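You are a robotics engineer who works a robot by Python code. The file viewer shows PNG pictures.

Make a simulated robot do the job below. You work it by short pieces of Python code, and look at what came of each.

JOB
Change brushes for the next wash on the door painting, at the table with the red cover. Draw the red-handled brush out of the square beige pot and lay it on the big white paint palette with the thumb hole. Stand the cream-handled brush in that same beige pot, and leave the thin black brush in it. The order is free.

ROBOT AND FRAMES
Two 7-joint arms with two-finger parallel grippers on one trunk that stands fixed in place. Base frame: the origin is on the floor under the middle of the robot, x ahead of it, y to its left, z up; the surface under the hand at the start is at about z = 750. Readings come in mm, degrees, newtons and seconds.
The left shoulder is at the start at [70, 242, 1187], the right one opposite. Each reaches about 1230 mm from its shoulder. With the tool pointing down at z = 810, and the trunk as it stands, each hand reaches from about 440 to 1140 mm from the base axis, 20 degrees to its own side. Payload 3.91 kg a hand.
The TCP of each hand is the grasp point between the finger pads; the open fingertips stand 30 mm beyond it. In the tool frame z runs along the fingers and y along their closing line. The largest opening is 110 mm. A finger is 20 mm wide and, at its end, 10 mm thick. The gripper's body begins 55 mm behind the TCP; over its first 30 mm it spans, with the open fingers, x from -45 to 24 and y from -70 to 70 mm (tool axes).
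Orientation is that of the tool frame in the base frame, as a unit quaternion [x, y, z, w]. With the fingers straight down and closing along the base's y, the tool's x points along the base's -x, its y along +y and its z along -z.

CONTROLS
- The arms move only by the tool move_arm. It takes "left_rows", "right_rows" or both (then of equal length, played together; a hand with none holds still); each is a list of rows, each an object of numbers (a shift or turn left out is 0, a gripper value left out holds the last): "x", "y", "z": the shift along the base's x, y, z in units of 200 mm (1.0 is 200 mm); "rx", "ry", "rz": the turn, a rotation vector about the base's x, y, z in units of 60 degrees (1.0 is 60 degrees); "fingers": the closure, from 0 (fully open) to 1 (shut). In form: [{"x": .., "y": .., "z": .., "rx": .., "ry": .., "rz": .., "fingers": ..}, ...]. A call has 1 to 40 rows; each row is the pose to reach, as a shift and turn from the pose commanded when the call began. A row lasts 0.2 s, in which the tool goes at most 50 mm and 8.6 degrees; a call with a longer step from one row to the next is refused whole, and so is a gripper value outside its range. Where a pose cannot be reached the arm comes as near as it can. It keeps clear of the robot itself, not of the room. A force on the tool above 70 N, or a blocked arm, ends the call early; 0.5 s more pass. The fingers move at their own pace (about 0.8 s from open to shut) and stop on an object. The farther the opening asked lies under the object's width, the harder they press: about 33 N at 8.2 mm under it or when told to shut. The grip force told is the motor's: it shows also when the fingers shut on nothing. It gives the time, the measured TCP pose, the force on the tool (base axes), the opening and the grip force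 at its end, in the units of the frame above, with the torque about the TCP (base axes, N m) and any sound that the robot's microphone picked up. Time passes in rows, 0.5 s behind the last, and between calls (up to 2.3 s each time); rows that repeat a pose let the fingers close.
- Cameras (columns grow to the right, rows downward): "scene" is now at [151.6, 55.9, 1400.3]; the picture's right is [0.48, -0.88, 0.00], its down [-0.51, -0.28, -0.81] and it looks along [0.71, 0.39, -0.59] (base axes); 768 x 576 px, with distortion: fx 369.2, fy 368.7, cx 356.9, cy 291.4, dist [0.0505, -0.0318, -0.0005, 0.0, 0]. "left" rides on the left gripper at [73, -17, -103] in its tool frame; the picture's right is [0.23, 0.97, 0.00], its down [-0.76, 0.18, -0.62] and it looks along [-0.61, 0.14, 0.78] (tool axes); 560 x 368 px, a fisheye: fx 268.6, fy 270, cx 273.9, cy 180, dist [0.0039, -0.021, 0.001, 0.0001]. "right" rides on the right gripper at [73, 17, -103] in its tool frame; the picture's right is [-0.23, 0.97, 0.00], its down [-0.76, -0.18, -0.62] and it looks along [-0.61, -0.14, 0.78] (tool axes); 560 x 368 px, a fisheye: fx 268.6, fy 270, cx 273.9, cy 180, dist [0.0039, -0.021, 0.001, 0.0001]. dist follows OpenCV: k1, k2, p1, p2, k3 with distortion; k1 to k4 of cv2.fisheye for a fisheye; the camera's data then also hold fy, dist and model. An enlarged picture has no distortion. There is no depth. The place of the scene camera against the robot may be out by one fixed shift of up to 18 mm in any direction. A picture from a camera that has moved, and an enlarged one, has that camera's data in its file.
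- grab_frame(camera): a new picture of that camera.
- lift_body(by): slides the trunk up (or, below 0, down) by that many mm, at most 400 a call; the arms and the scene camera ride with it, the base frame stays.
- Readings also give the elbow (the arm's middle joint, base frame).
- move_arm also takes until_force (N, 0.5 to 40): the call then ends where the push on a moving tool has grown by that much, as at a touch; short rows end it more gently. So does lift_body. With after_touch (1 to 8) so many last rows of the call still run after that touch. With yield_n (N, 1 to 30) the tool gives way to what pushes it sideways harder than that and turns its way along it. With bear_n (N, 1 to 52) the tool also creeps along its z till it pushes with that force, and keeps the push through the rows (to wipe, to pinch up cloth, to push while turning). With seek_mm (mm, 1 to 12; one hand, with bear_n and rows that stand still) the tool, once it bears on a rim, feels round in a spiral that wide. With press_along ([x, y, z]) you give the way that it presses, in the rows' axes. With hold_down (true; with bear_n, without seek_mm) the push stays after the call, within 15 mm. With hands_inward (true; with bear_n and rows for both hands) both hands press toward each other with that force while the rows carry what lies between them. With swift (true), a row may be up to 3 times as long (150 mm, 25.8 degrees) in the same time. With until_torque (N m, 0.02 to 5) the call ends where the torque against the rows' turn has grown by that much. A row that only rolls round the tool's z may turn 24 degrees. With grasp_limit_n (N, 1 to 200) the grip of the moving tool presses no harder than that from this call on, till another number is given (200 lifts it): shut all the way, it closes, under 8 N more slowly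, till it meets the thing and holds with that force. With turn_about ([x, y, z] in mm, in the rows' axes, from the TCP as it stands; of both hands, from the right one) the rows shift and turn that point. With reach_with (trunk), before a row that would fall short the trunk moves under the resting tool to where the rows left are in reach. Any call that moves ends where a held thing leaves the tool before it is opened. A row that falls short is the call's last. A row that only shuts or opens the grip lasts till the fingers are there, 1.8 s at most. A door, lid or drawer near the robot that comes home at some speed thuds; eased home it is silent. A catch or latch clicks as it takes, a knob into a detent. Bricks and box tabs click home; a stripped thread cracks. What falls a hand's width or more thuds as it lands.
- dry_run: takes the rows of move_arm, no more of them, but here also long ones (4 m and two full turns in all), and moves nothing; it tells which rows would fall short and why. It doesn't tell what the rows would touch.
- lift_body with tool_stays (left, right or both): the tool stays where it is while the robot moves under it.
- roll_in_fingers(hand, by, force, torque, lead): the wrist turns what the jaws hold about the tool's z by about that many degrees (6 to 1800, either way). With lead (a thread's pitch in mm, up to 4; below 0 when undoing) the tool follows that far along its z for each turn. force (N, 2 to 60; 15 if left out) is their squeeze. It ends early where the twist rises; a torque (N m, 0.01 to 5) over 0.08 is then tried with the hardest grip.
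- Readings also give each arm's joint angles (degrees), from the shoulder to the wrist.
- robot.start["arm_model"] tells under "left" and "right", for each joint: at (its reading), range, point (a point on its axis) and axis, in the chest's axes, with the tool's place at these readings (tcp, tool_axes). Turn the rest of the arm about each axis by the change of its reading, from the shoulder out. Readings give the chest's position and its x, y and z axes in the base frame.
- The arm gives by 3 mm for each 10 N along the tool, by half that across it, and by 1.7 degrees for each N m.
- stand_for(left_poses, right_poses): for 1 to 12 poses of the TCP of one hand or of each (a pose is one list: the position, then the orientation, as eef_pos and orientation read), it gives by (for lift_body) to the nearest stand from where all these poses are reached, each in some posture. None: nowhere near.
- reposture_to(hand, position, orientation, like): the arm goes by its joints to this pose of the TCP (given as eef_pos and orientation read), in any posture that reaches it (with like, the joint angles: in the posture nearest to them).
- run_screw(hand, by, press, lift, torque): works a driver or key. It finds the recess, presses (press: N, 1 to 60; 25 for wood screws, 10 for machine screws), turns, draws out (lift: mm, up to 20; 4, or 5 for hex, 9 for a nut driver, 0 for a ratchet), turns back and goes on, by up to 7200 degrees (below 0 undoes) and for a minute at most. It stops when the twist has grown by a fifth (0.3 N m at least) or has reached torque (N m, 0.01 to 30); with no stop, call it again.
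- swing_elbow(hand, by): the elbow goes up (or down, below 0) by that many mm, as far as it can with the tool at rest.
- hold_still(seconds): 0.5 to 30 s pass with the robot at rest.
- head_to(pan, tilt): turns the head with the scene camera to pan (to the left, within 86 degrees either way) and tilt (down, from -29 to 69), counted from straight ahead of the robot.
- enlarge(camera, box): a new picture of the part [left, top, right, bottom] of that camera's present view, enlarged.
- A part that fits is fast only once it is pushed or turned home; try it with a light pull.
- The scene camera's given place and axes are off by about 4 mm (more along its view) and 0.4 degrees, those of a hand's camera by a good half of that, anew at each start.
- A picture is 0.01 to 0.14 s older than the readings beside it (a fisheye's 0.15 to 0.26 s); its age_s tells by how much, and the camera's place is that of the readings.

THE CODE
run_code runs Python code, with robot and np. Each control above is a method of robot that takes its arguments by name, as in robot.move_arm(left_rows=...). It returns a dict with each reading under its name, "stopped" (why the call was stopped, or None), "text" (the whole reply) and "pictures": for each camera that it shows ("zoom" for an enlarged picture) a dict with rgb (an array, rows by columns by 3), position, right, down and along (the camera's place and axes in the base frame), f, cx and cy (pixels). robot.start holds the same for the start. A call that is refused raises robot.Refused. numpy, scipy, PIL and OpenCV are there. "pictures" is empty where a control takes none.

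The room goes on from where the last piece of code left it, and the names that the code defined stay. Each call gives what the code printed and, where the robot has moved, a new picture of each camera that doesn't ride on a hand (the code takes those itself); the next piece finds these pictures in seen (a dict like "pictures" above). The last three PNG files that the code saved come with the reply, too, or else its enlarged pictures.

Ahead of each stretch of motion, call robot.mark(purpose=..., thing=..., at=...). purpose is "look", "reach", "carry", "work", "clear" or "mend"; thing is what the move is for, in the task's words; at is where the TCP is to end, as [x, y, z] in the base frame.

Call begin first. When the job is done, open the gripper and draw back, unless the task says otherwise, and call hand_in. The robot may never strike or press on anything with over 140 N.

Request:
begin()

```text
The code runs in /workdir/runs/start0.
time: 0.0
left_eef_pos: [568.7, 693.9, 1167.4]
left_orientation: [-0.002, 1.0, -0.001, -0.001]
left_ft_force: [-0.2, 0.2, -0.4]
left_torque: [-0.01, 0.01, -0.01]
left_grip_width: 110.0
left_finger_force: 0.1
left_joint angles: [23.9, 97.4, -10.1, 106.1, 100.4, -101.2, 15.1]
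left_elbow: [77.7, 778.5, 1260.7]
right_eef_pos: [637.7, 66.0, 1142.0]
right_orientation: [0.0, 1.0, -0.001, -0.001]
right_ft_force: [-0.4, -0.2, 0.2]
right_torque: [0.02, 0.0, 0.02]
right_grip_width: 109.8
right_finger_force: 0.1
right_joint angles: [87.5, 22.0, -70.2, 110.9, -85.7, 108.3, -90.9]
right_elbow: [585.1, -412.4, 1179.1]
trunk travel left (down, up): [-632.0, 308.0]
chest position: [9.4, 6.2, 1186.8]
chest axes: [[1.0, 0.0004, -0.0077], [-0.0004, 1.0, -0.0044], [0.0077, 0.0044, 1.0]]
head pan, tilt: [28.7, 35.5]
at 0 s; pictures: scene
```

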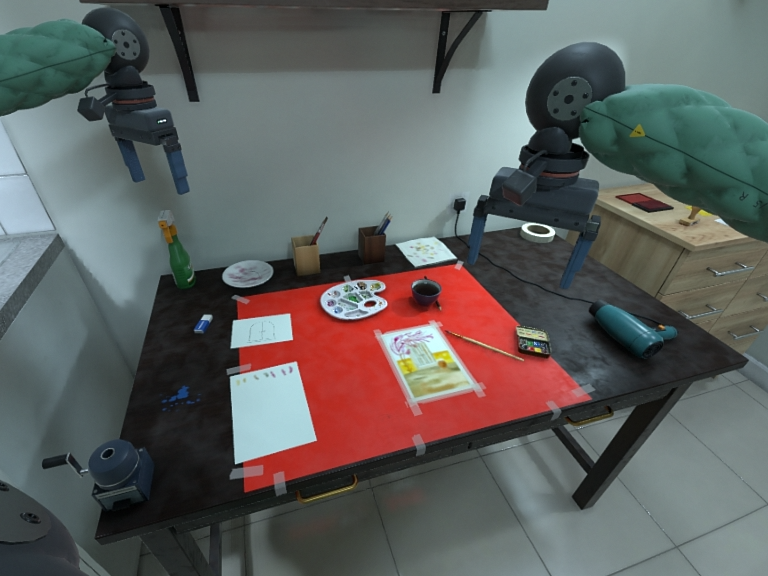

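```python
from PIL import Image
import cv2
S=robot.start
print(S.keys())
P=S['pictures']['scene']
print({k:v for k,v in P.items() if k!='rgb'})
def save(p,name,scale=1):
    im=Image.fromarray(np.asarray(p['rgb']).astype(np.uint8))
    if scale!=1: im=im.resize((int(im.width*scale),int(im.height*scale)),Image.LANCZOS)
    im.save(name)
Z={}
for n,b in dict(pot=[270,200,370,290],pal=[305,260,405,335],brush=[430,300,550,390]).items():
    r=robot.enlarge(camera='scene',box=b)
    Z[n]=r['pictures']['zoom']
    print(n,{k:v for k,v in Z[n].items() if k!='rgb'},Z[n]['rgb'].shape)
    save(Z[n],n+'.png')
```

```text
dict_keys(['stopped', 'text', 'time', 'left_eef_pos', 'left_orientation', 'left_ft_force', 'left_torque', 'left_grip_width', 'left_finger_force', 'left_joint angles', 'left_elbow', 'right_eef_pos', 'right_orientation', 'right_ft_force', 'right_torque', 'right_grip_width', 'right_finger_force', 'right_joint angles', 'right_elbow', 'trunk travel left (down, up)', 'chest position', 'chest axes', 'head pan, tilt', 'pictures', 'arm_model'])
{'position': array([ 151.6,   55.9, 1400.3]), 'right': array([ 4.807e-01, -8.769e-01,  1.000e-04]), 'down': array([-0.5149, -0.2824, -0.8094]), 'along': array([ 0.7098,  0.389 , -0.5873]), 'f': 369.2, 'cx': 356.9, 'cy': 291.4, 'fy': 368.7, 'dist': array([ 0.0505, -0.0318, -0.0005,  0.    ,  0.    ]), 'model': 'radial', 'age_s': 0.09}
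pot {'position': array([ 151.6,   55.9, 1400.3]), 'right': array([ 4.807e-01, -8.769e-01,  1.000e-04]), 'down': array([-0.5149, -0.2824, -0.8094]), 'along': array([ 0.7098,  0.389 , -0.5873]), 'f': 2369.4, 'cx': 619.9, 'cy': 585.0, 'age_s': 0.09} (576, 768, 3)
pal {'position': array([ 151.6,   55.9, 1400.3]), 'right': array([ 4.807e-01, -8.769e-01,  1.000e-04]), 'down': array([-0.5149, -0.2824, -0.8094]), 'along': array([ 0.7098,  0.389 , -0.5873]), 'f': 2833.3, 'cx': 398.5, 'cy': 241.0, 'age_s': 0.09} (576, 768, 3)
brush {'position': array([ 151.6,   55.9, 1400.3]), 'right': array([ 4.807e-01, -8.769e-01,  1.000e-04]), 'down': array([-0.5149, -0.2824, -0.8094]), 'along': array([ 0.7098,  0.389 , -0.5873]), 'f': 2371.8, 'cx': -463.1, 'cy': -55.2, 'age_s': 0.09} (576, 768, 3)
at 0 s; pictures: pot.png, pal.png, brush.png
```

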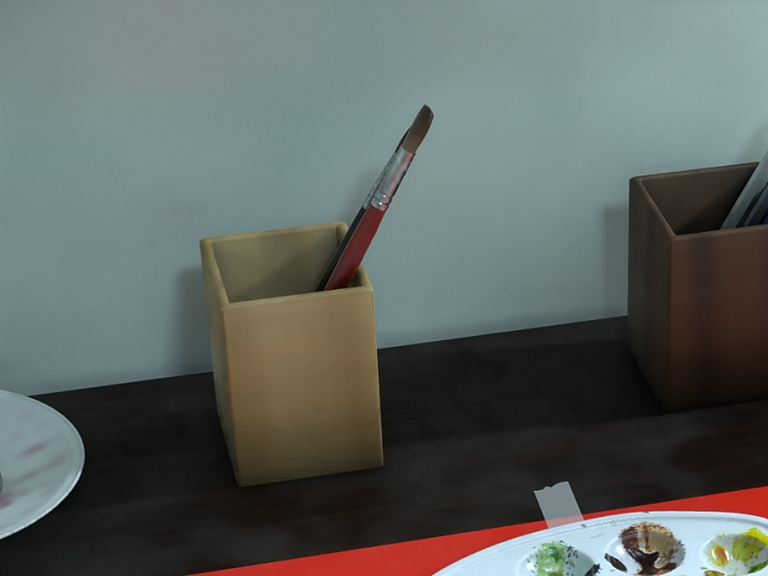

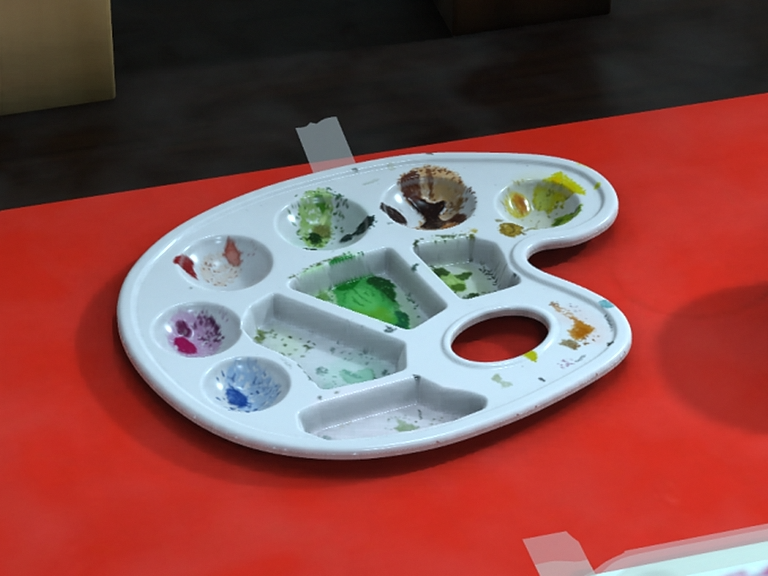

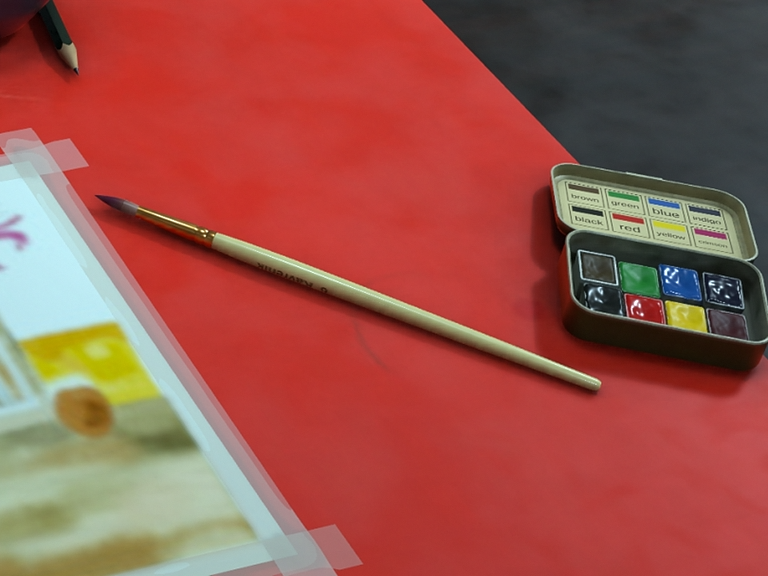

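```python
def ray(p,u,v):
    f=p['f'];fy=p.get('fy',f)
    K=np.array([[f,0,p['cx']],[0,fy,p['cy']],[0,0,1.]])
    pt=np.array([[[u,v]]],float)
    if p.get('model')=='radial':
        x,y=cv2.undistortPoints(pt,K,np.array(p['dist']))[0,0]
    elif p.get('model') is not None:
        x,y=cv2.fisheye.undistortPoints(pt,K,np.array(p['dist']))[0,0]
    else: x=(u-p['cx'])/f;y=(v-p['cy'])/fy
    d=np.array(p['along'])+x*np.array(p['right'])+y*np.array(p['down'])
    return np.array(p['position'],float),d/np.linalg.norm(d)
def onz(p,u,v,z):
    o,d=ray(p,u,v);return o+d*(z-o[2])/d[2]
def proj(p,X):
    X=np.array(X,float)-p['position']
    c=np.array([X@p['right'],X@p['down'],X@p['along']])
    f=p['f'];fy=p.get('fy',f)
    K=np.array([[f,0,p['cx']],[0,fy,p['cy']],[0,0,1.]])
    if p.get('model')=='radial':
        return cv2.projectPoints(c[None],np.zeros(3),np.zeros(3),K,np.array(p['dist']))[0][0,0]
    elif p.get('model') is not None:
        return cv2.fisheye.projectPoints(c[None,None],np.zeros(3),np.zeros(3),K,np.array(p['dist']))[0][0,0]
    return np.array([f*c[0]/c[2]+p['cx'],fy*c[1]/c[2]+p['cy']])
def tri(*rs):
    A=np.zeros((3,3));b=np.zeros(3)
    for o,d in rs:
        M=np.eye(3)-np.outer(d,d);A+=M;b+=M@o
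    X=np.linalg.solve(A,b)
    return X,[round(float(np.linalg.norm(np.cross(X-o,d))),1) for o,d in rs]
np.set_printoptions(precision=3,suppress=True)
print('pot base',onz(Z['pot'],238,486,750),onz(Z['pot'],383,466,750))
for z in (840,850,860):
    print(z,[onz(Z['pot'],*q,z) for q in [(222,307),(374,288),(346,222),(200,240)]])
print('cream',[onz(Z['brush'],*q,755) for q in [(95,196),(137,210),(213,240),(601,385)]])
print('pal',[onz(Z['pal'],*q,765) for q in [(118,310),(350,455),(630,335),(615,200),(430,153),(220,207),(500,338)]])
H={}
for c in ('left','right'):
    H[c]=robot.grab_frame(camera=c)['pictures'][c]
    save(H[c],c+'.png',2)
    print({k:v for k,v in H[c].items() if k!='rgb'})
save(P,'scene.png',2)
print(S['arm_model'])
```

```text
pot base [919.786 692.854 750.   ] [969.56 639.82 750.  ]
840 [array([936.244, 703.876, 840.   ]), array([987.061, 650.279, 840.   ]), array([1038.19 ,  701.247,  840.   ]), array([986.546, 754.714, 840.   ])]
850 [array([922.24 , 692.312, 850.   ]), array([972.15 , 639.671, 850.   ]), array([1022.366,  689.729,  850.   ]), array([971.644, 742.242, 850.   ])]
860 [array([908.236, 680.747, 860.   ]), array([957.239, 629.062, 860.   ]), array([1006.543,  678.211,  860.   ]), array([956.743, 729.769, 860.   ])]
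cream [array([888.352, 202.363, 755.   ]), array([888.371, 184.96 , 755.   ]), array([885.749, 153.336, 755.   ]), array([877.771,   6.172, 755.   ])]
pal [array([831.536, 546.683, 765.   ]), array([800.856, 430.829, 765.   ]), array([908.808, 374.491, 765.   ]), array([983.813, 415.813, 765.   ]), array([977.862, 494.406, 765.   ]), array([905.801, 548.257, 765.   ]), array([884.4  , 415.298, 765.   ])]
{'position': array([ 495.4,  677.1, 1269.8]), 'right': array([-0.23 ,  0.973, -0.003]), 'down': array([0.762, 0.182, 0.621]), 'along': array([ 0.605,  0.141, -0.784]), 'f': 268.6, 'cx': 273.9, 'cy': 180.0, 'fy': 270.0, 'dist': array([ 0.004, -0.021,  0.001,  0.   ]), 'model': 'fisheye', 'age_s': 0.178}
{'position': array([ 564.8,   82. , 1243.5]), 'right': array([ 0.228,  0.974, -0.001]), 'down': array([ 0.762, -0.178,  0.622]), 'along': array([ 0.605, -0.142, -0.783]), 'f': 268.6, 'cx': 273.9, 'cy': 180.0, 'fy': 270.0, 'dist': array([ 0.004, -0.021,  0.001,  0.   ]), 'model': 'fisheye', 'age_s': 0.195}
{'left': {'at': [23.93, 97.38, -10.06, 106.07, 100.37, -101.22, 15.12], 'range': [[-66.0, 170.0], [-23.0, 147.0], [-147.0, 147.0], [2.0, 144.0], [-164.0, 164.0], [-115.0, 115.0], [-172.0, 172.0]], 'point': [[60.8, 150.7, 1.9], [60.8, 237.3, 2.3], [52.2, 398.1, 21.9], [68.1, 774.1, 77.1], [227.1, 769.2, 116.8], [548.0, 683.0, 186.5], [548.7, 683.3, 131.5]], 'axis': [[0.0, -1.0, -0.0044], [0.9109, -0.0018, 0.4126], [0.053, -0.9912, -0.1213], [0.2439, 0.1306, -0.961], [-0.9452, 0.2538, -0.2054], [-0.2575, -0.9662, -0.0094], [-0.0131, -0.0062, 0.9999]], 'slides': [False, False, False, False, False, False, False], 'tcp': [550.5, 684.2, -3.5], 'tool_axes': [[-0.9999, -0.0034, -0.0132], [-0.0035, 1.0, 0.0061], [0.0131, 0.0062, -0.9999]]}, 'right': {'at': [87.53, 22.04, -70.2, 110.87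, -85.7, 108.26, -90.94], 'range': [[-66.0, 170.0], [-23.0, 147.0], [-147.0, 147.0], [2.0, 144.0], [-164.0, 164.0], [-115.0, 115.0], [-172.0, 172.0]], 'point': [[60.8, -161.1, 0.5], [60.8, -247.7, 0.1], [211.1, -308.6, -5.5], [575.3, -418.2, -6.2], [614.0, -268.4, 48.1], [617.7, 53.1, 156.9], [618.5, 53.5, 102.0]], 'axis': [[0.0, -1.0, -0.0044], [-0.0354, 0.0044, -0.9994], [0.9264, -0.3751, -0.0344], [-0.0938, -0.3182, 0.9434], [0.0108, 0.9472, 0.3205], [-0.9998, 0.0163, -0.0144], [0.0145, 0.0075, -0.9999]], 'slides': [False, False, False, False, False, False, False], 'tcp': [620.4, 54.5, -33.0], 'tool_axes': [[-0.9999, -0.0002, -0.0145], [-0.0003, 1.0, 0.0075], [0.0145, 0.0075, -0.9999]]}}
at 0 s; pictures: left.png, right.png, scene.png
```

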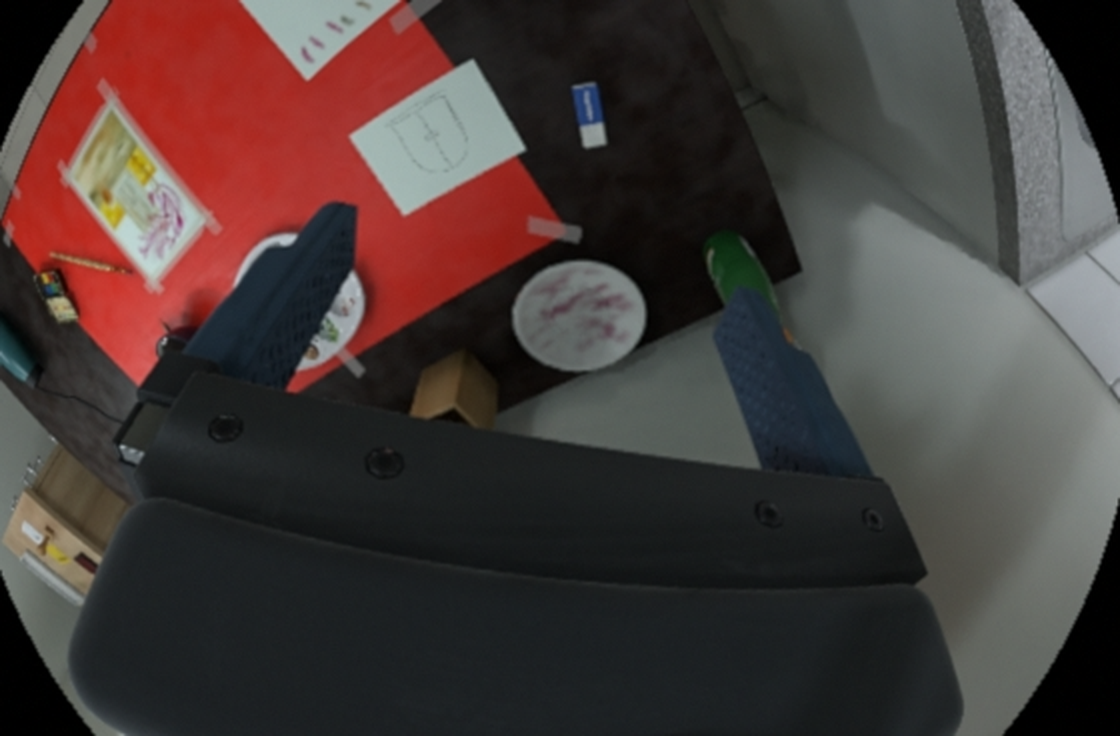

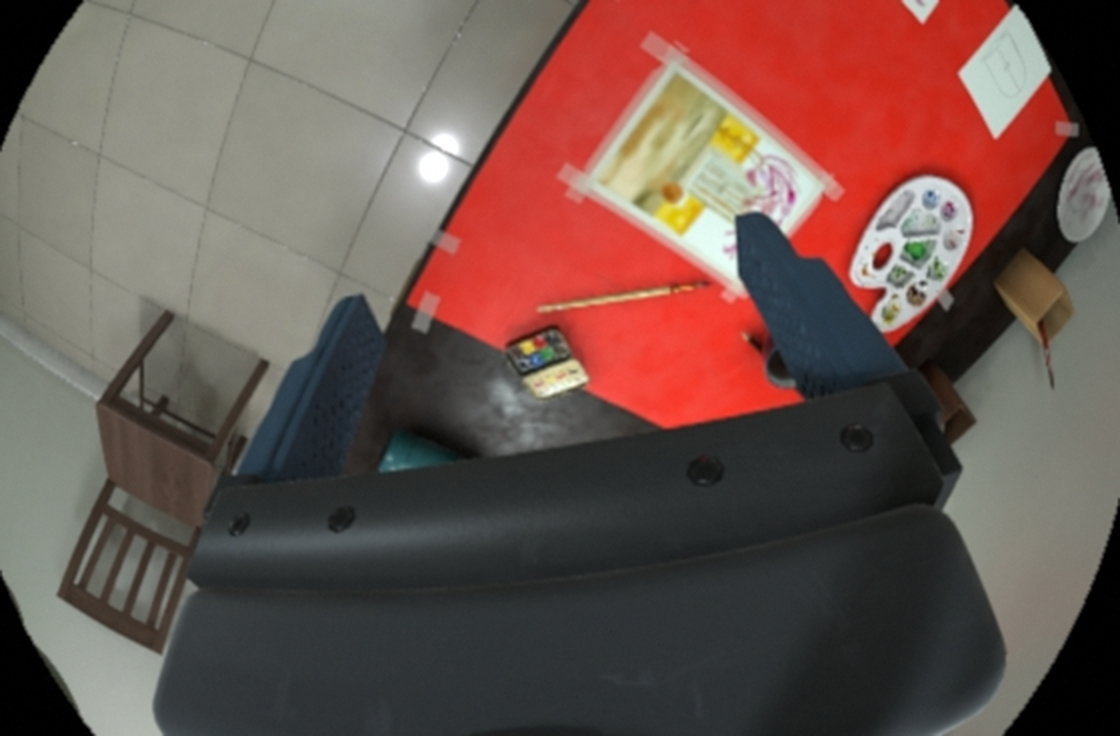

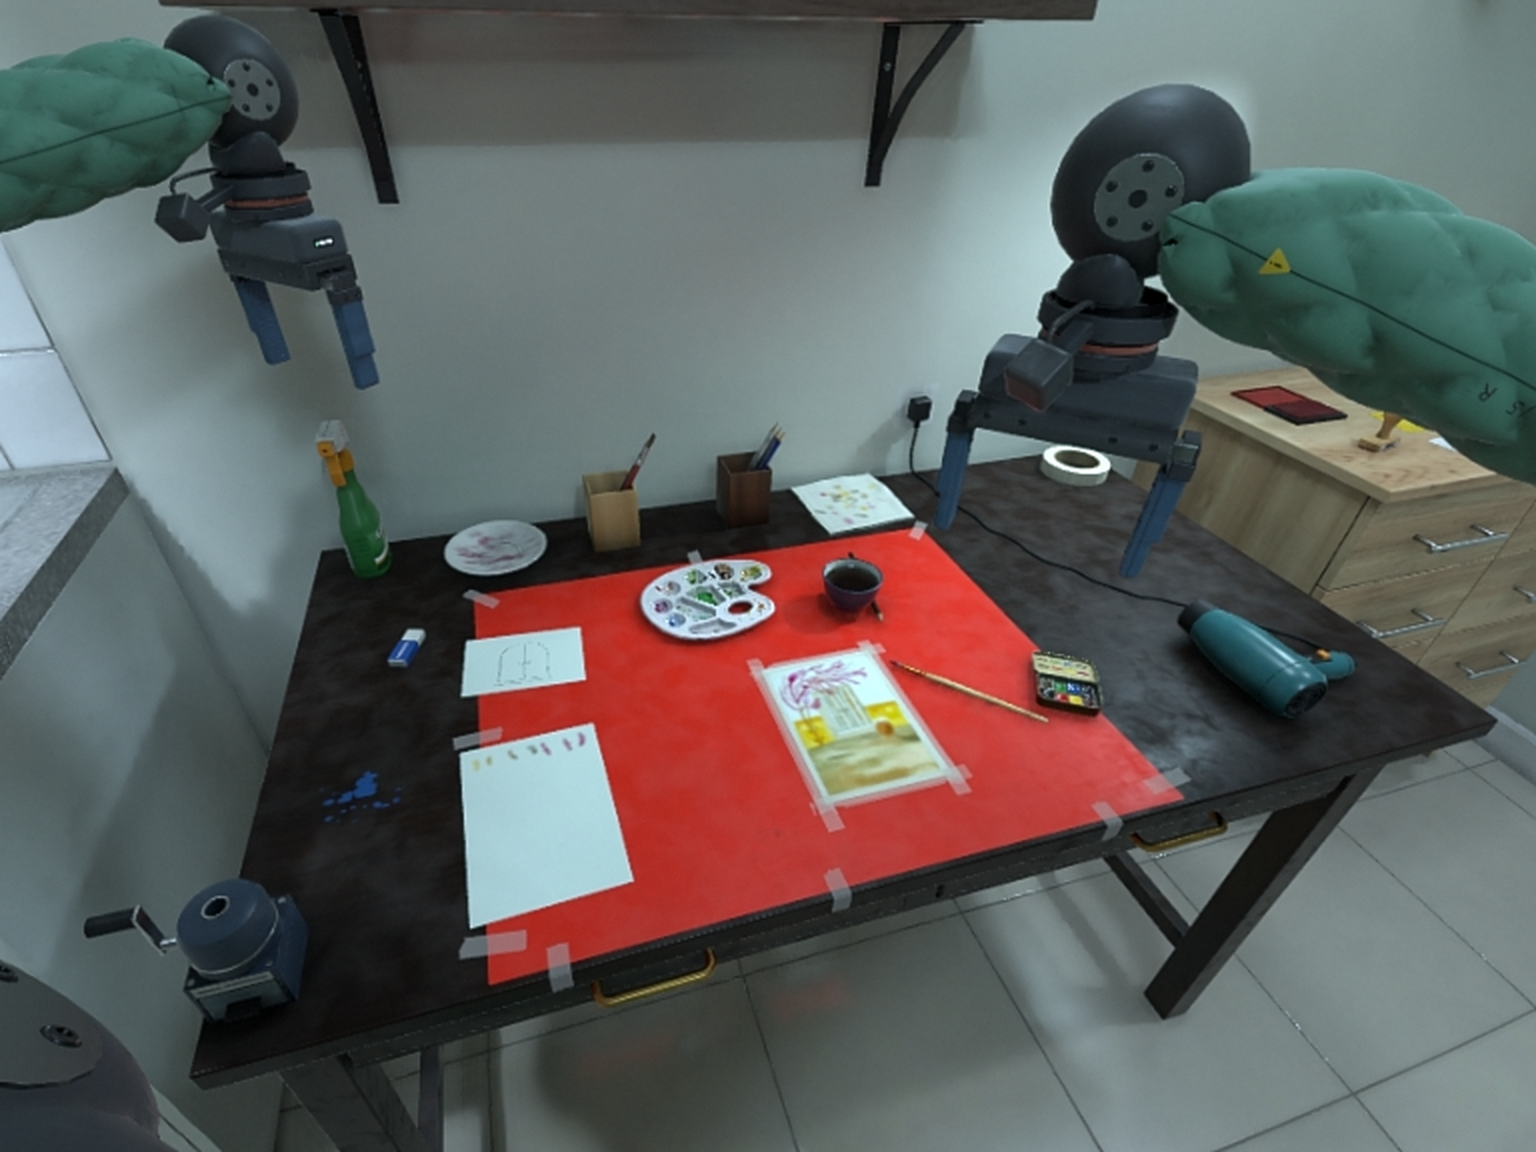

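```python
def zoom(c,b,n):
    Z[n]=robot.enlarge(camera=c,box=b)['pictures']['zoom'];save(Z[n],n+'.png');print(n,Z[n]['rgb'].shape,Z[n]['f']);return Z[n]
zoom('right',[480,115,555,205],'rpot')
zoom('right',[260,115,370,195],'rbr')
zoom('scene',[298,210,338,250],'pot2');
```

```text
rpot (560, 560, 3) 594.4
rbr (560, 560, 3) 1289.2
pot2 (576, 768, 3) 5327.3
at 0 s; pictures: rpot.png, rbr.png, pot2.png
```

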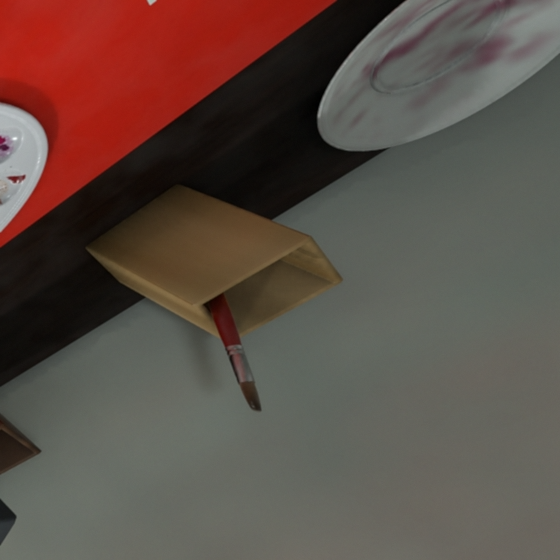

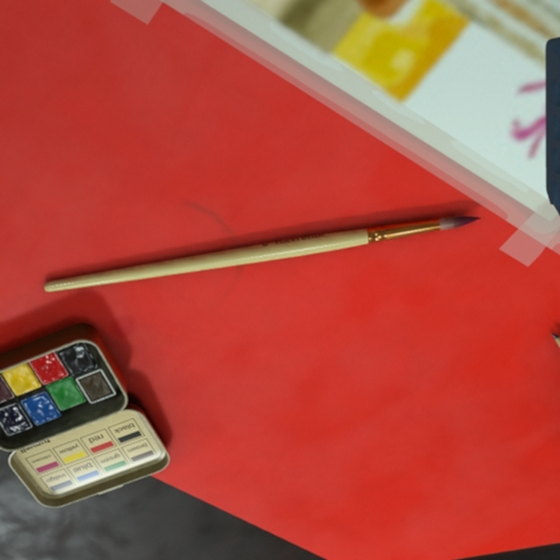

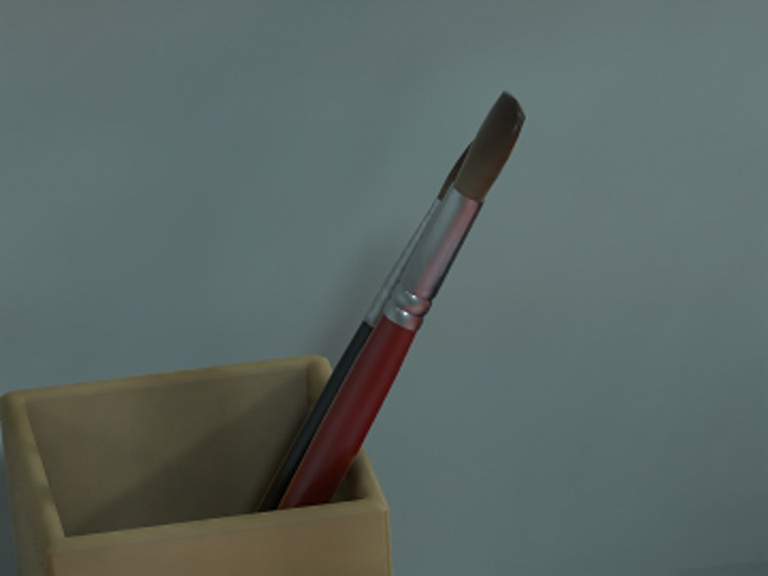

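```python
def T(*a): 
    return tri(*[ray(Z[n],u,v) for n,u,v in a])
print('cream tip',T(('brush',95,196),('rbr',479,218)))
print('cream ferr',T(('brush',213,240),('rbr',368,237)))
print('cream end',T(('brush',601,385),('rbr',45,287)))
print('pot base FL',T(('pot',238,486),('rpot',178,184)))
print('pot base FR',T(('pot',383,466),('rpot',86,248)))
print('pot top FL',T(('pot',222,307),('rpot',310,237)))
print('pot top FR',T(('pot',374,288),('rpot',195,306)))
print('pot top BL',T(('pot',200,240),('rpot',343,280)))
print('red tip',T(('pot2',514,103),('rpot',256,410)))
print('red ferr top',T(('pot2',469,194),('rpot',247,381)))
print('red ferr bot',T(('pot2',402,322),('rpot',234,346)))
zoom('right',[510,155,535,198],'rpot2')
zoom('left',[190,160,270,230],'lpot')
zoom('scene',[60,0,560,130],'shelf');
```

```text
cream tip (array([874.453, 193.973, 766.008]), [5.7, 5.7])
cream ferr (array([871.641, 146.432, 767.184]), [5.0, 5.0])
cream end (array([861.725,   4.539, 770.516]), [2.9, 2.9])
pot base FL (array([912.841, 683.919, 747.019]), [8.9, 8.9])
pot base FR (array([963.893, 632.565, 746.769]), [7.9, 7.9])
pot top FL (array([915.107, 684.415, 845.711]), [9.0, 9.0])
pot top FR (array([963.549, 631.44 , 847.452]), [8.1, 8.1])
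pot top BL (array([966.012, 736.087, 844.427]), [8.8, 8.8])
red tip (array([1008.953,  626.719,  921.644]), [7.8, 7.8])
red ferr top (array([994.262, 628.858, 905.895]), [8.5, 8.5])
red ferr bot (array([983.458, 639.999, 878.624]), [8.4, 8.4])
rpot2 (560, 560, 3) 1899.1
lpot (560, 560, 3) 1793.5
shelf (576, 768, 3) 575.9
at 0 s; pictures: rpot2.png, lpot.png, shelf.png
```

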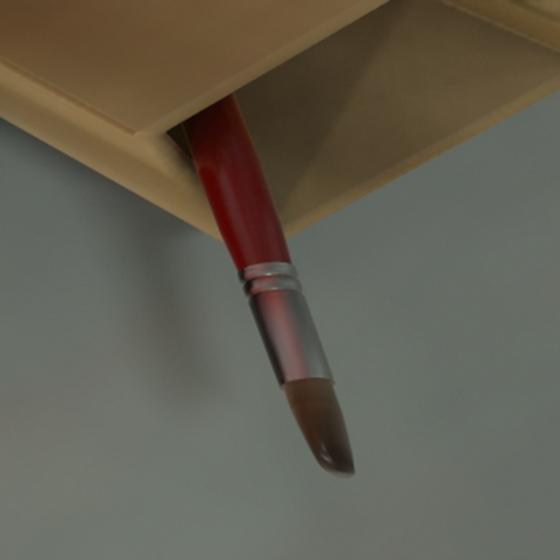

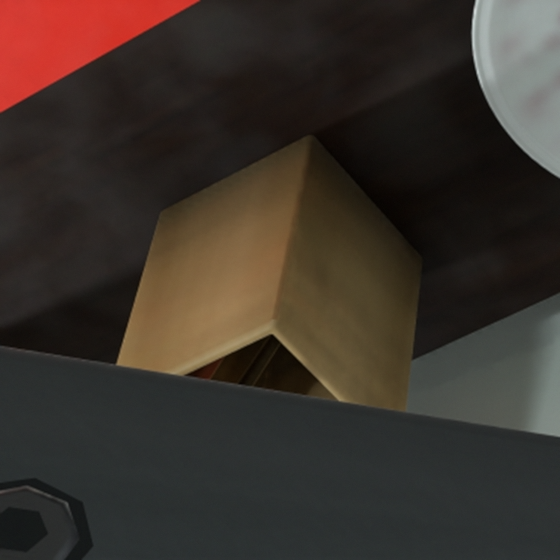

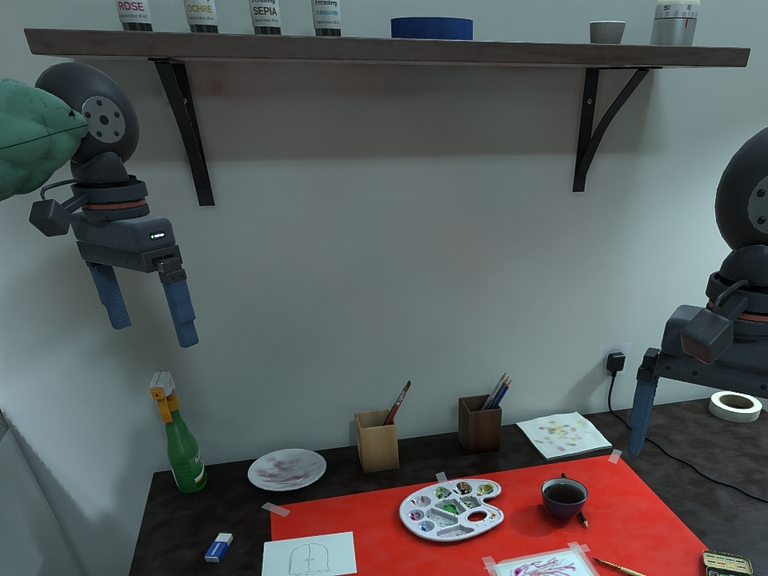

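```python
zoom('left',[160,10,300,130],'lpap')
zoom('scene',[220,285,320,380],'spap')
zoom('right',[420,0,545,170],'rpap');
```

```text
lpap (560, 560, 3) 865.8
spap (576, 768, 3) 2243.4
rpap (560, 560, 3) 266.3
at 0 s; pictures: lpap.png, spap.png, rpap.png
```

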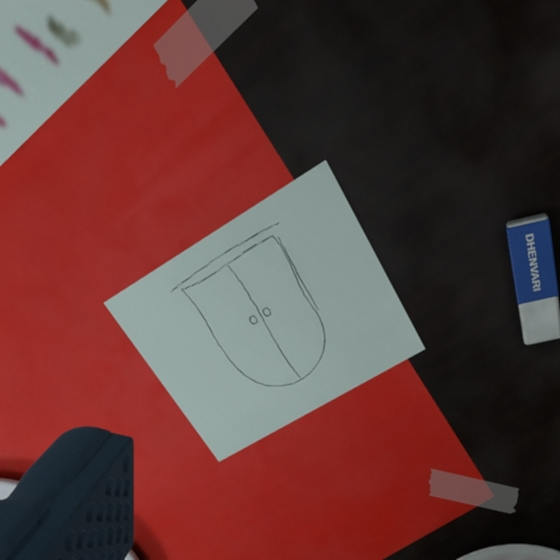

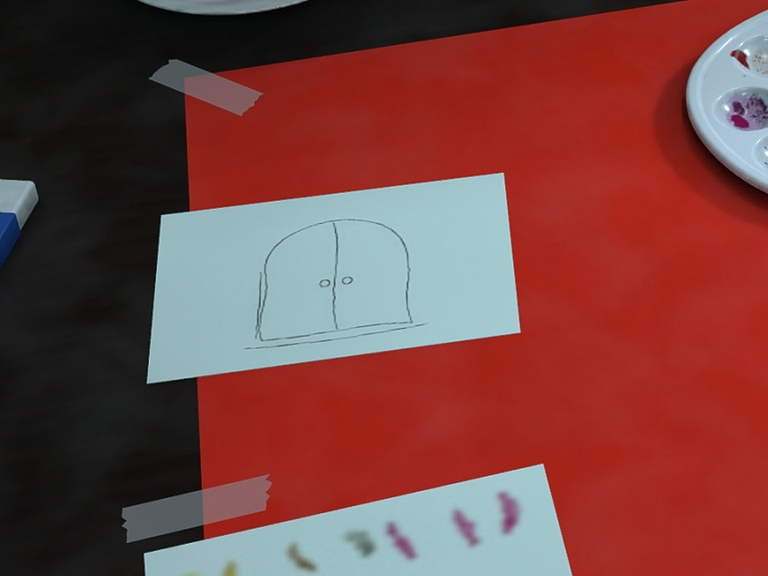

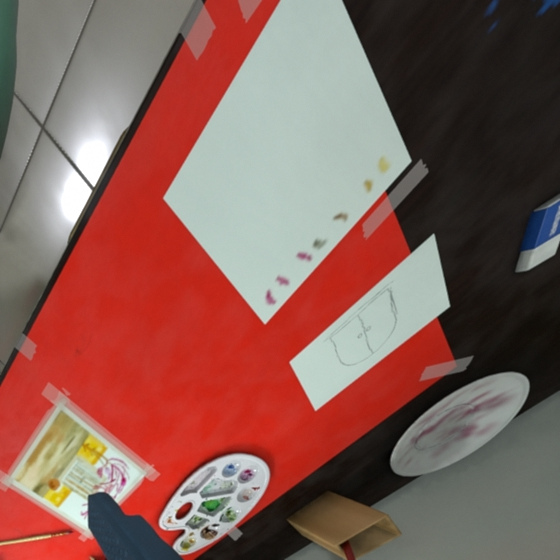

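```python
from scipy.optimize import least_squares
from scipy.spatial.transform import Rotation as Rot, Slerp
Z['L0']=H['left'];Z['R0']=H['right'];Z['S0']=P
camof={'pot':'s','pal':'s','brush':'s','pot2':'s','spap':'s','S0':'s','shelf':'s','rpot':'r','rbr':'r','rpot2':'r','rpap':'r','R0':'r','lpot':'l','lpap':'l','L0':'l'}
obs={
'pA':[('spap',162,215),('lpap',425,349),('rpap',451,307)],
'pB':[('spap',504,173),('lpap',220,461),('rpap',315,411)],
'pC':[('spap',520,333),('lpap',104,303),('rpap',290,362)],
'pD':[('spap',147,383),('lpap',326,160),('rpap',434,234)],
'pE':[('spap',543,464),('rpap',265,324),('L0',153.5,39.5)],
'pF':[('spap',144,553),('rpap',411,161)],
'pG':[('spap',185,78),('lpap',494,496)],
'ctip':[('brush',95,196),('rbr',479,218)],
'cferr':[('brush',213,240),('rbr',368,237)],
'cend':[('brush',601,385),('rbr',45,287),('L0',25,127.3)],
'bFL':[('pot',238,486),('rpot',178,184),('lpot',311,134)],
'bFR':[('pot',383,466),('rpot',86,248),('lpot',161,212)],
'tFL':[('pot',222,307),('rpot',310,237),('lpot',273,323)],
'tFR':[('pot',374,288),('rpot',195,306)],
'tBL':[('pot',200,240),('rpot',343,280)],
'rtip':[('pot2',514,103),('rpot2',340,474)],
'rft':[('pot2',469,194),('rpot2',307,382)],
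'rfb':[('pot2',402,322),('rpot2',265,266)],
}
def cray(n,u,v,c):
    p=Z[n];o,d=ray(p,u,v);k='slr'.index(camof[n]);q=c[6*k:6*k+6]
    M=np.array([p['right'],p['down'],p['along']]).T
    return o+M@q[:3], Rot.from_rotvec(M@np.radians(q[3:])).apply(d)
def bundle(obs,flat):
    names=list(obs)
    X0=np.array([T(*obs[n])[0] for n in names])
    def res(x):
        c=x[:18];zt=x[18];X=x[19:].reshape(-1,3);r=[]
        r+=list(c[:3]/10)+list(c[3:6]/0.3)+list(c[6:9]/1.8)+list(c[9:12]/0.2)+list(c[12:15]/1.8)+list(c[15:18]/0.2)+[(zt-750)/5]
        for n,Xi in zip(names,X):
            for a in obs[n]:
                o,d=cray(*a,c);v=Xi-o
                s=max(1.0/Z[a[0]]['f'],0.0008)
                r+=list(np.cross(v/np.linalg.norm(v),d)/s)
            if n in flat:r.append((Xi[2]-zt)/0.7)
        return np.array(r)
    s=least_squares(res,np.r_[np.zeros(18),750,X0.ravel()])
    print('cost',s.cost,'cal',s.x[:18].reshape(3,6),'table',s.x[18])
    return s.x[:18],dict(zip(names,s.x[19:].reshape(-1,3)))
flat=['pA','pB','pC','pD','pE','pF','pG','bFL','bFR']
cal,X=bundle(obs,flat)
for k,v in X.items():print(k,v)
```

```text
cost 6.210071076767539 cal [[ 5.404  9.579  4.959 -0.143  0.071 -0.372]
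 [-0.035  0.587  1.547 -0.094  0.101  0.015]
 [-0.436 -0.328 -1.784  0.103  0.112  0.034]] table 750.0007380017299
pA [648.58  690.935 750.106]
pB [744.714 579.535 749.803]
pC [665.662 510.88  749.906]
pD [569.262 622.628 750.086]
pE [611.049 459.099 750.071]
pF [504.051 560.544 750.017]
pG [727.517 752.679 749.988]
ctip [882.617 193.204 749.953]
cferr [881.951 145.046 748.747]
cend [873.489  -0.72  750.774]
bFL [902.754 670.73  750.173]
bFR [952.905 620.712 749.857]
tFL [904.285 670.546 848.474]
tFR [951.275 618.13  850.248]
tBL [952.788 719.969 847.818]
rtip [993.634 611.474 925.356]
rft [981.744 615.45  907.984]
rfb [970.142 625.804 881.269]
at 0 s; pictures: none, as the robot has not moved
```

```python
zoom('right',[420,82,492,172],'rpal');camof['rpal']='r'
def conz(n,u,v,z):
    o,d=cray(n,u,v,cal);return o+d*(z-o[2])/d[2]
def CT(*a): return tri(*[cray(n,u,v,cal) for n,u,v in a])
def cproj(n,Xw):
    p=dict(Z[n]);k='slr'.index(camof[n]);q=cal[6*k:6*k+6]
    M=np.array([p['right'],p['down'],p['along']]).T
    Rr=Rot.from_rotvec(M@np.radians(q[3:]))
    p['position']=p['position']+M@q[:3]
    for a in('right','down','along'):p[a]=Rr.apply(np.array(p[a]))
    Xw=np.atleast_2d(np.array(Xw,float))-p['position']
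    c=Xw@np.array([p['right'],p['down'],p['along']]).T
    f=p['f'];fy=p.get('fy',f);K=np.array([[f,0,p['cx']],[0,fy,p['cy']],[0,0,1.]])
    if p.get('model')=='radial': return cv2.projectPoints(c,np.zeros(3),np.zeros(3),K,np.array(p['dist']))[0][:,0]
    if p.get('model'): return cv2.fisheye.projectPoints(c[None],np.zeros(3),np.zeros(3),K,np.array(p['dist']))[0][0]
    return np.c_[f*c[:,0]/c[:,2]+p['cx'],fy*c[:,1]/c[:,2]+p['cy']]
a=conz('pot',30,394,750);b=conz('pot',625,316,750);print('back edge',a,b)
U=(b-a)/np.linalg.norm(b-a);N=np.cross([0,0,1],U);ZZ=np.array([0,0,1.]);print(U,N,'wall n',a@N,'pot n',np.array([952,669,0])@N)
def ortho(n,z,x0,x1,y0,y1,s=3):
    xs=np.arange(x1,x0,-1/s);ys=np.arange(y1,y0,-1/s)
    G=np.stack(np.meshgrid(xs,ys,indexing='ij'),-1).reshape(-1,2)
    uv=cproj(n,np.c_[G,np.full(len(G),z)]).reshape(len(xs),len(ys),2).astype(np.float32)
    im=cv2.remap(np.asarray(Z[n]['rgb']).astype(np.uint8),uv[...,0],uv[...,1],cv2.INTER_LINEAR)
    for x in range(int(np.ceil(x0/50)*50),x1,50):
        r=int((x1-x)*s);cv2.line(im,(0,r),(im.shape[1],r),(255,255,0),1);cv2.putText(im,str(x),(2,r-2),0,0.5,(255,255,0),1)
    for y in range(int(np.ceil(y0/50)*50),y1,50):
        c=int((y1-y)*s);cv2.line(im,(c,0),(c,im.shape[0]),(255,255,0),1);cv2.putText(im,str(y),(c+2,14),0,0.5,(255,255,0),1)
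    return im
Image.fromarray(np.hstack([ortho('pal',765,760,1020,320,580),ortho('rpal',765,760,1020,320,580)])).save('opal.png')
# shelf
for q in [(206,205),(578,191),(175,62),(592,68)]:
    o,d=cray('shelf',*q,cal);print(o+d*((a@N+10)-o@N)/(d@N))
```

```text
rpal (560, 560, 3) 1035.0
back edge [919.585 815.069 750.   ] [1140.626  587.893  750.   ]
[ 0.697 -0.717  0.   ] [ 0.717  0.697 -0.   ] wall n 1227.4818907810404 pot n 1148.8513318602481
[ 854.927  895.86  1221.062]
[1308.381  429.822 1220.393]
[ 856.145  894.61  1404.307]
[1307.969  430.245 1402.998]
at 0 s; pictures: rpal.png, opal.png
```

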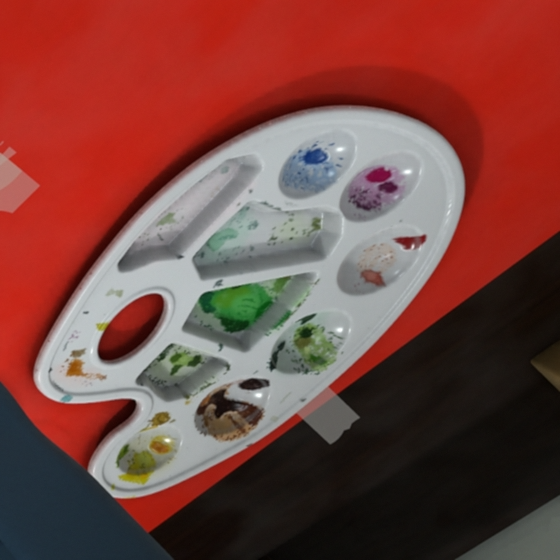

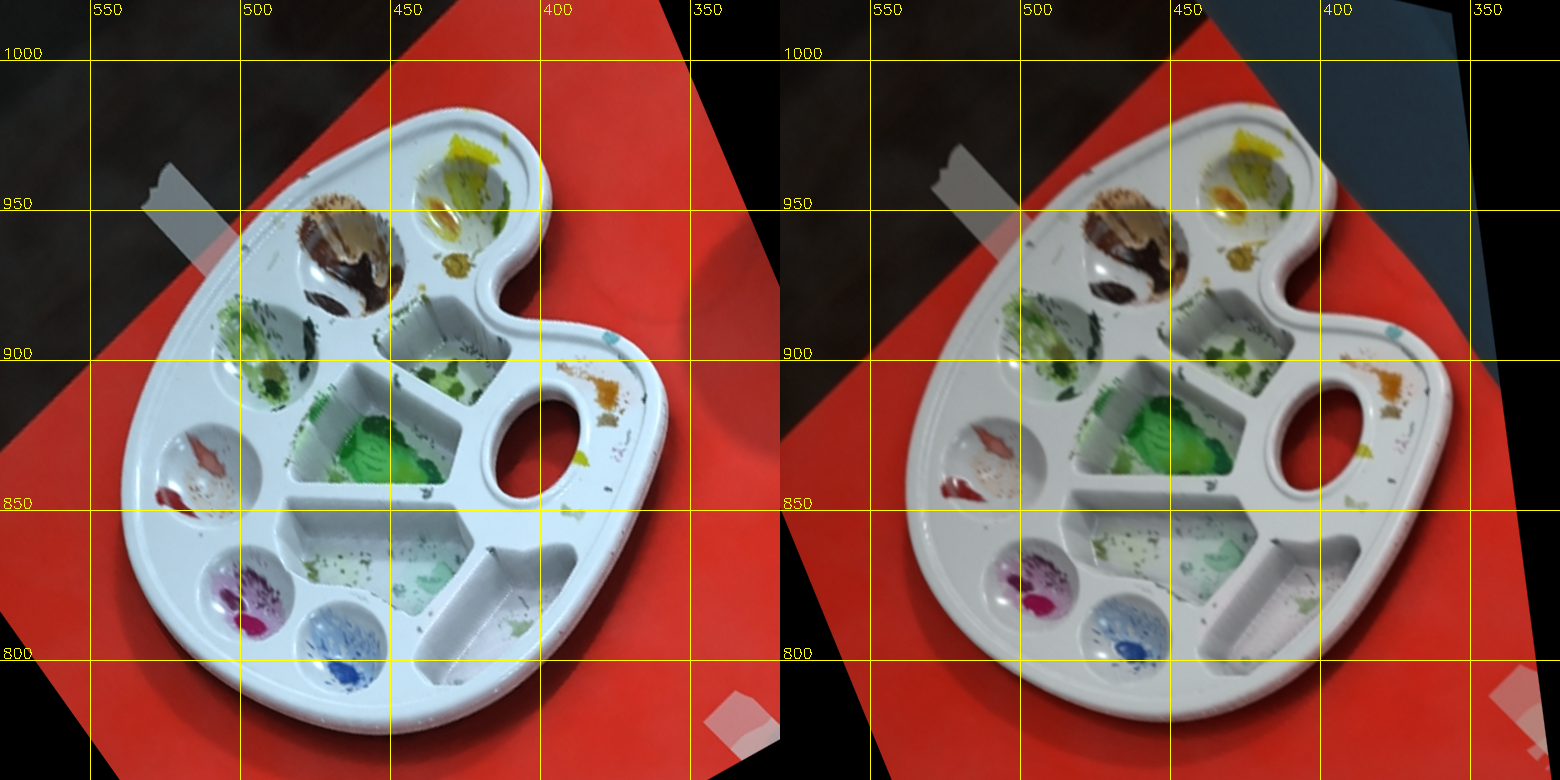

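```python
zoom('scene',[105,100,205,200],'lfing')
zoom('left',[130,90,200,160],'lf2')
def nrm(v): v=np.array(v,float);return v/np.linalg.norm(v)
def hd(a): return np.array([np.cos(np.radians(a)),np.sin(np.radians(a)),0])
def grasp_R(d,app,a,cam_up=False):
    # d: brush axis toward the bristles; app: approach; a: tilt toward the handle end
    d=nrm(d);n=nrm(app-(app@d)*d);a=np.radians(a)
    z=np.cos(a)*n-np.sin(a)*d; x=-(np.cos(a)*d+np.sin(a)*n)
    if cam_up:x=-x
    return Rot.from_matrix(np.array([x,np.cross(z,x),z]).T)
cmd={'p':np.array(S['left_eef_pos'],float),'R':Rot.from_quat(S['left_orientation']),'f':0.0}
from scipy.interpolate import PchipInterpolator, CubicSpline
from scipy.spatial.transform import RotationSpline
def mkrow(p,R,f,c=None):
    c=c or cmd
    s=(p-c['p'])/200;r=np.degrees((R*c['R'].inv()).as_rotvec())/60
    return dict(x=float(s[0]),y=float(s[1]),z=float(s[2]),rx=float(r[0]),ry=float(r[1]),rz=float(r[2]),fingers=float(np.clip(f,0,1)))
def path(wps,v=40,w=7.5,c=None,smooth=0.08,ease=0.6):
    c=c or cmd
    W=[(c['p'],c['R'],c['f'])]+[(np.array(p,float),R,f) for p,R,f in wps]
    L=[max(np.linalg.norm(b[0]-a[0])/v,np.degrees((b[1]*a[1].inv()).magnitude())/w,1e-3) for a,b in zip(W,W[1:])]
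    t=np.r_[0,np.cumsum(L)];tt=np.linspace(0,t[-1],601)
    Pp=np.array([np.interp(tt,t,[q[0][i] for q in W]) for i in range(3)]).T
    Q=Slerp(t,Rot.concatenate([q[1] for q in W]))(np.clip(tt,0,t[-1])).as_quat()
    for i in range(1,len(Q)):
        if Q[i]@Q[i-1]<0:Q[i]=-Q[i]
    A=np.c_[Pp,Q,np.interp(tt,t,[q[2] for q in W])]
    k=int(600*smooth)
    if k>0 and len(W)>2:
        E=np.r_[2*A[0]-A[k:0:-1],A,2*A[-1]-A[-2:-k-2:-1]];ker=np.hanning(2*k+1);ker/=ker.sum()
        A=np.array([np.convolve(E[:,i],ker,'valid') for i in range(8)]).T
    n=int(np.ceil(t[-1]+2*ease+0.3));sp=np.ones(n)
    if n>=4: sp[[0,-1]]=0.5;sp[[1,-2]]=0.9
    s=np.cumsum(sp)/sp.sum()*600
    B=np.array([np.interp(s,np.arange(601),A[:,i]) for i in range(8)]).T
    return [(b[:3],Rot.from_quat(b[3:7]),b[7]) for b in B]
def rows(ps,c=None): return [mkrow(*q,c=c) for q in ps]
rfb=X['rfb'];dred=nrm(X['rtip']-X['rfb']);print('dred',dred,dred@U,dred@N)
Rg=grasp_R(dred,N,15)
pg=rfb-Rg.apply([0,0,23]);ppre=pg-Rg.apply([0,0,60])
print(Rg.as_matrix(),pg,ppre)
ps=path([(ppre-Rg.apply([0,0,70])+[0,0,20],Slerp([0,1],Rot.concatenate([cmd['R'],Rg]))(0.85),0.6),(ppre,Rg,0.66)])
print(len(ps));print(robot.dry_run(left_rows=rows(ps))['text'])
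```

```text
lfing (576, 768, 3) 2154.8
lf2 (560, 560, 3) 1654.1
dred [ 0.452 -0.276  0.848] 0.5128544835909828 0.13169367856261527
[[-0.608 -0.597  0.523]
 [ 0.075  0.613  0.786]
 [-0.79   0.517 -0.328]] [958.104 607.719 888.823] [926.702 560.543 908.528]
15
every row is in reach
at 0 s; pictures: scene, lfing.png, lf2.png
```

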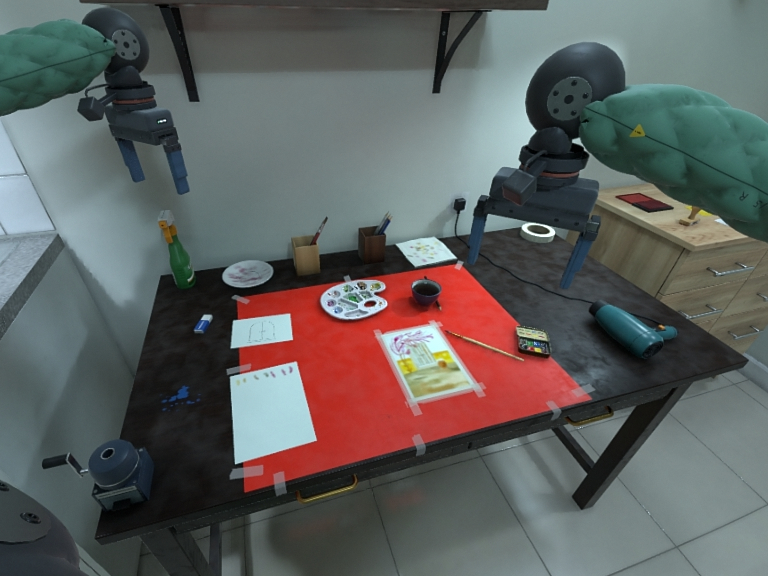

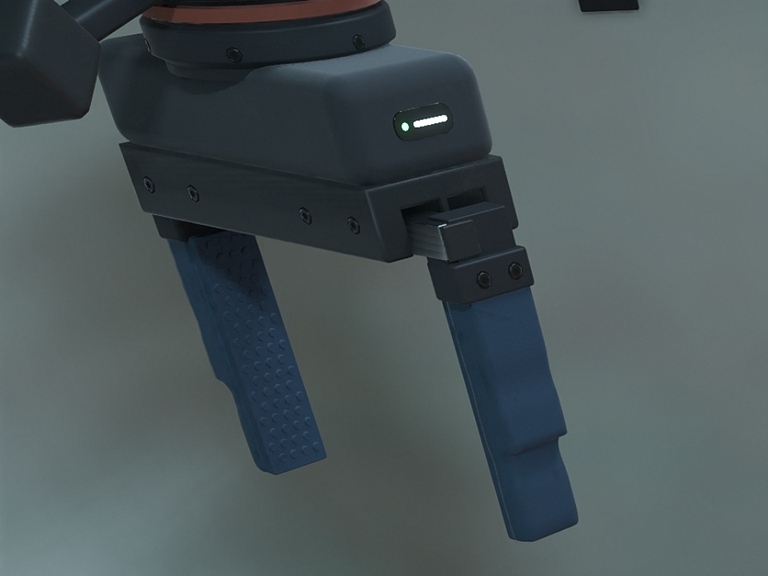

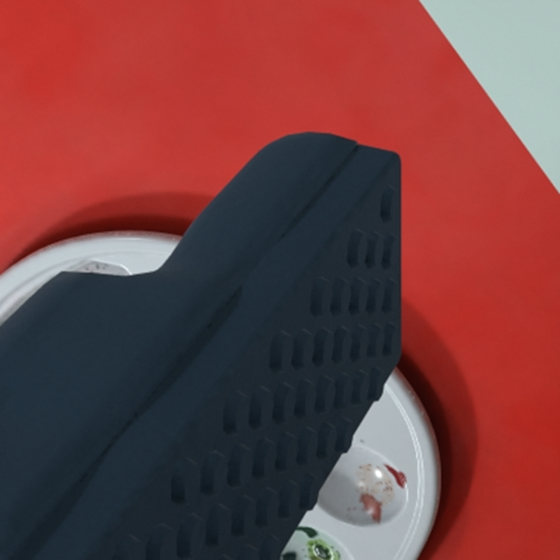

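```python
camof['lf2']='l';camof['lfing']='s'
for q in [(10,-55,30),(-10,-55,30)]:
    w=cmd['p']+cmd['R'].apply(q);print(proj(Z['lf2'],w),cproj('lf2',w))
for q in [(10,55,30),(-10,55,30)]:
    w=cmd['p']+cmd['R'].apply(q);print(proj(Z['lfing'],w),cproj('lfing',w))
def go(ps,**k):
    r=robot.move_arm(left_rows=rows(ps),**k)
    global last;last=r
    if r['stopped'] is None:
        cmd.update(p=ps[-1][0].copy(),R=ps[-1][1],f=float(ps[-1][2]))
    else:
        cmd.update(p=np.array(r['left_eef_pos'],float),R=Rot.from_quat(r['left_orientation']))
    print('stopped',r['stopped']);print('\n'.join(l for l in r['text'].split('\n') if not l.startswith(('right_','chest axes','head','trunk'))))
    print('cmd',cmd['p'],cmd['R'].as_quat())
    return r
robot.mark(purpose='reach',thing='red-handled brush',at=[float(v) for v in ppre])
r=go(ps)
Z['L1']=robot.grab_frame(camera='left')['pictures']['left'];camof['L1']='l';save(Z['L1'],'L1.png',2)
c=cproj('L1',rfb)[0];print(c)
zoom('left',[int(c[0]-75),int(c[1]-75),int(c[0]+75),int(c[1]+75)],'l1z');camof['l1z']='l'
```

```text
[404.832 169.204] [[394.336 153.217]]
[405.43 378.81] [[395.683 366.396]]
[296.622 518.889] [[270.966 471.109]]
[349.329 499.791] [[324.741 452.863]]
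stopped None
time: 4.3
left_eef_pos: [925.2, 560.6, 908.3]
left_orientation: [-0.16, 0.8, 0.406, 0.412]
left_ft_force: [-0.6, -0.4, -0.4]
left_torque: [0.04, 0.0, 0.0]
left_grip_width: 38.9
left_finger_force: 0.2
left_joint angles: [-64.8, 146.0, 20.6, 89.9, 40.2, -71.0, 104.5]
left_elbow: [497.7, 531.5, 1351.3]
left joints allow a turn about the tool's z of: [270.0, -60.0]
chest position: [13.5, 2.8, 1186.0]
cmd [926.702 560.543 908.528] [-0.163  0.798  0.408  0.411]
[272.58   99.951]
l1z (560, 560, 3) 857.2
at 4 s; pictures: scene, L1.png, l1z.png
```

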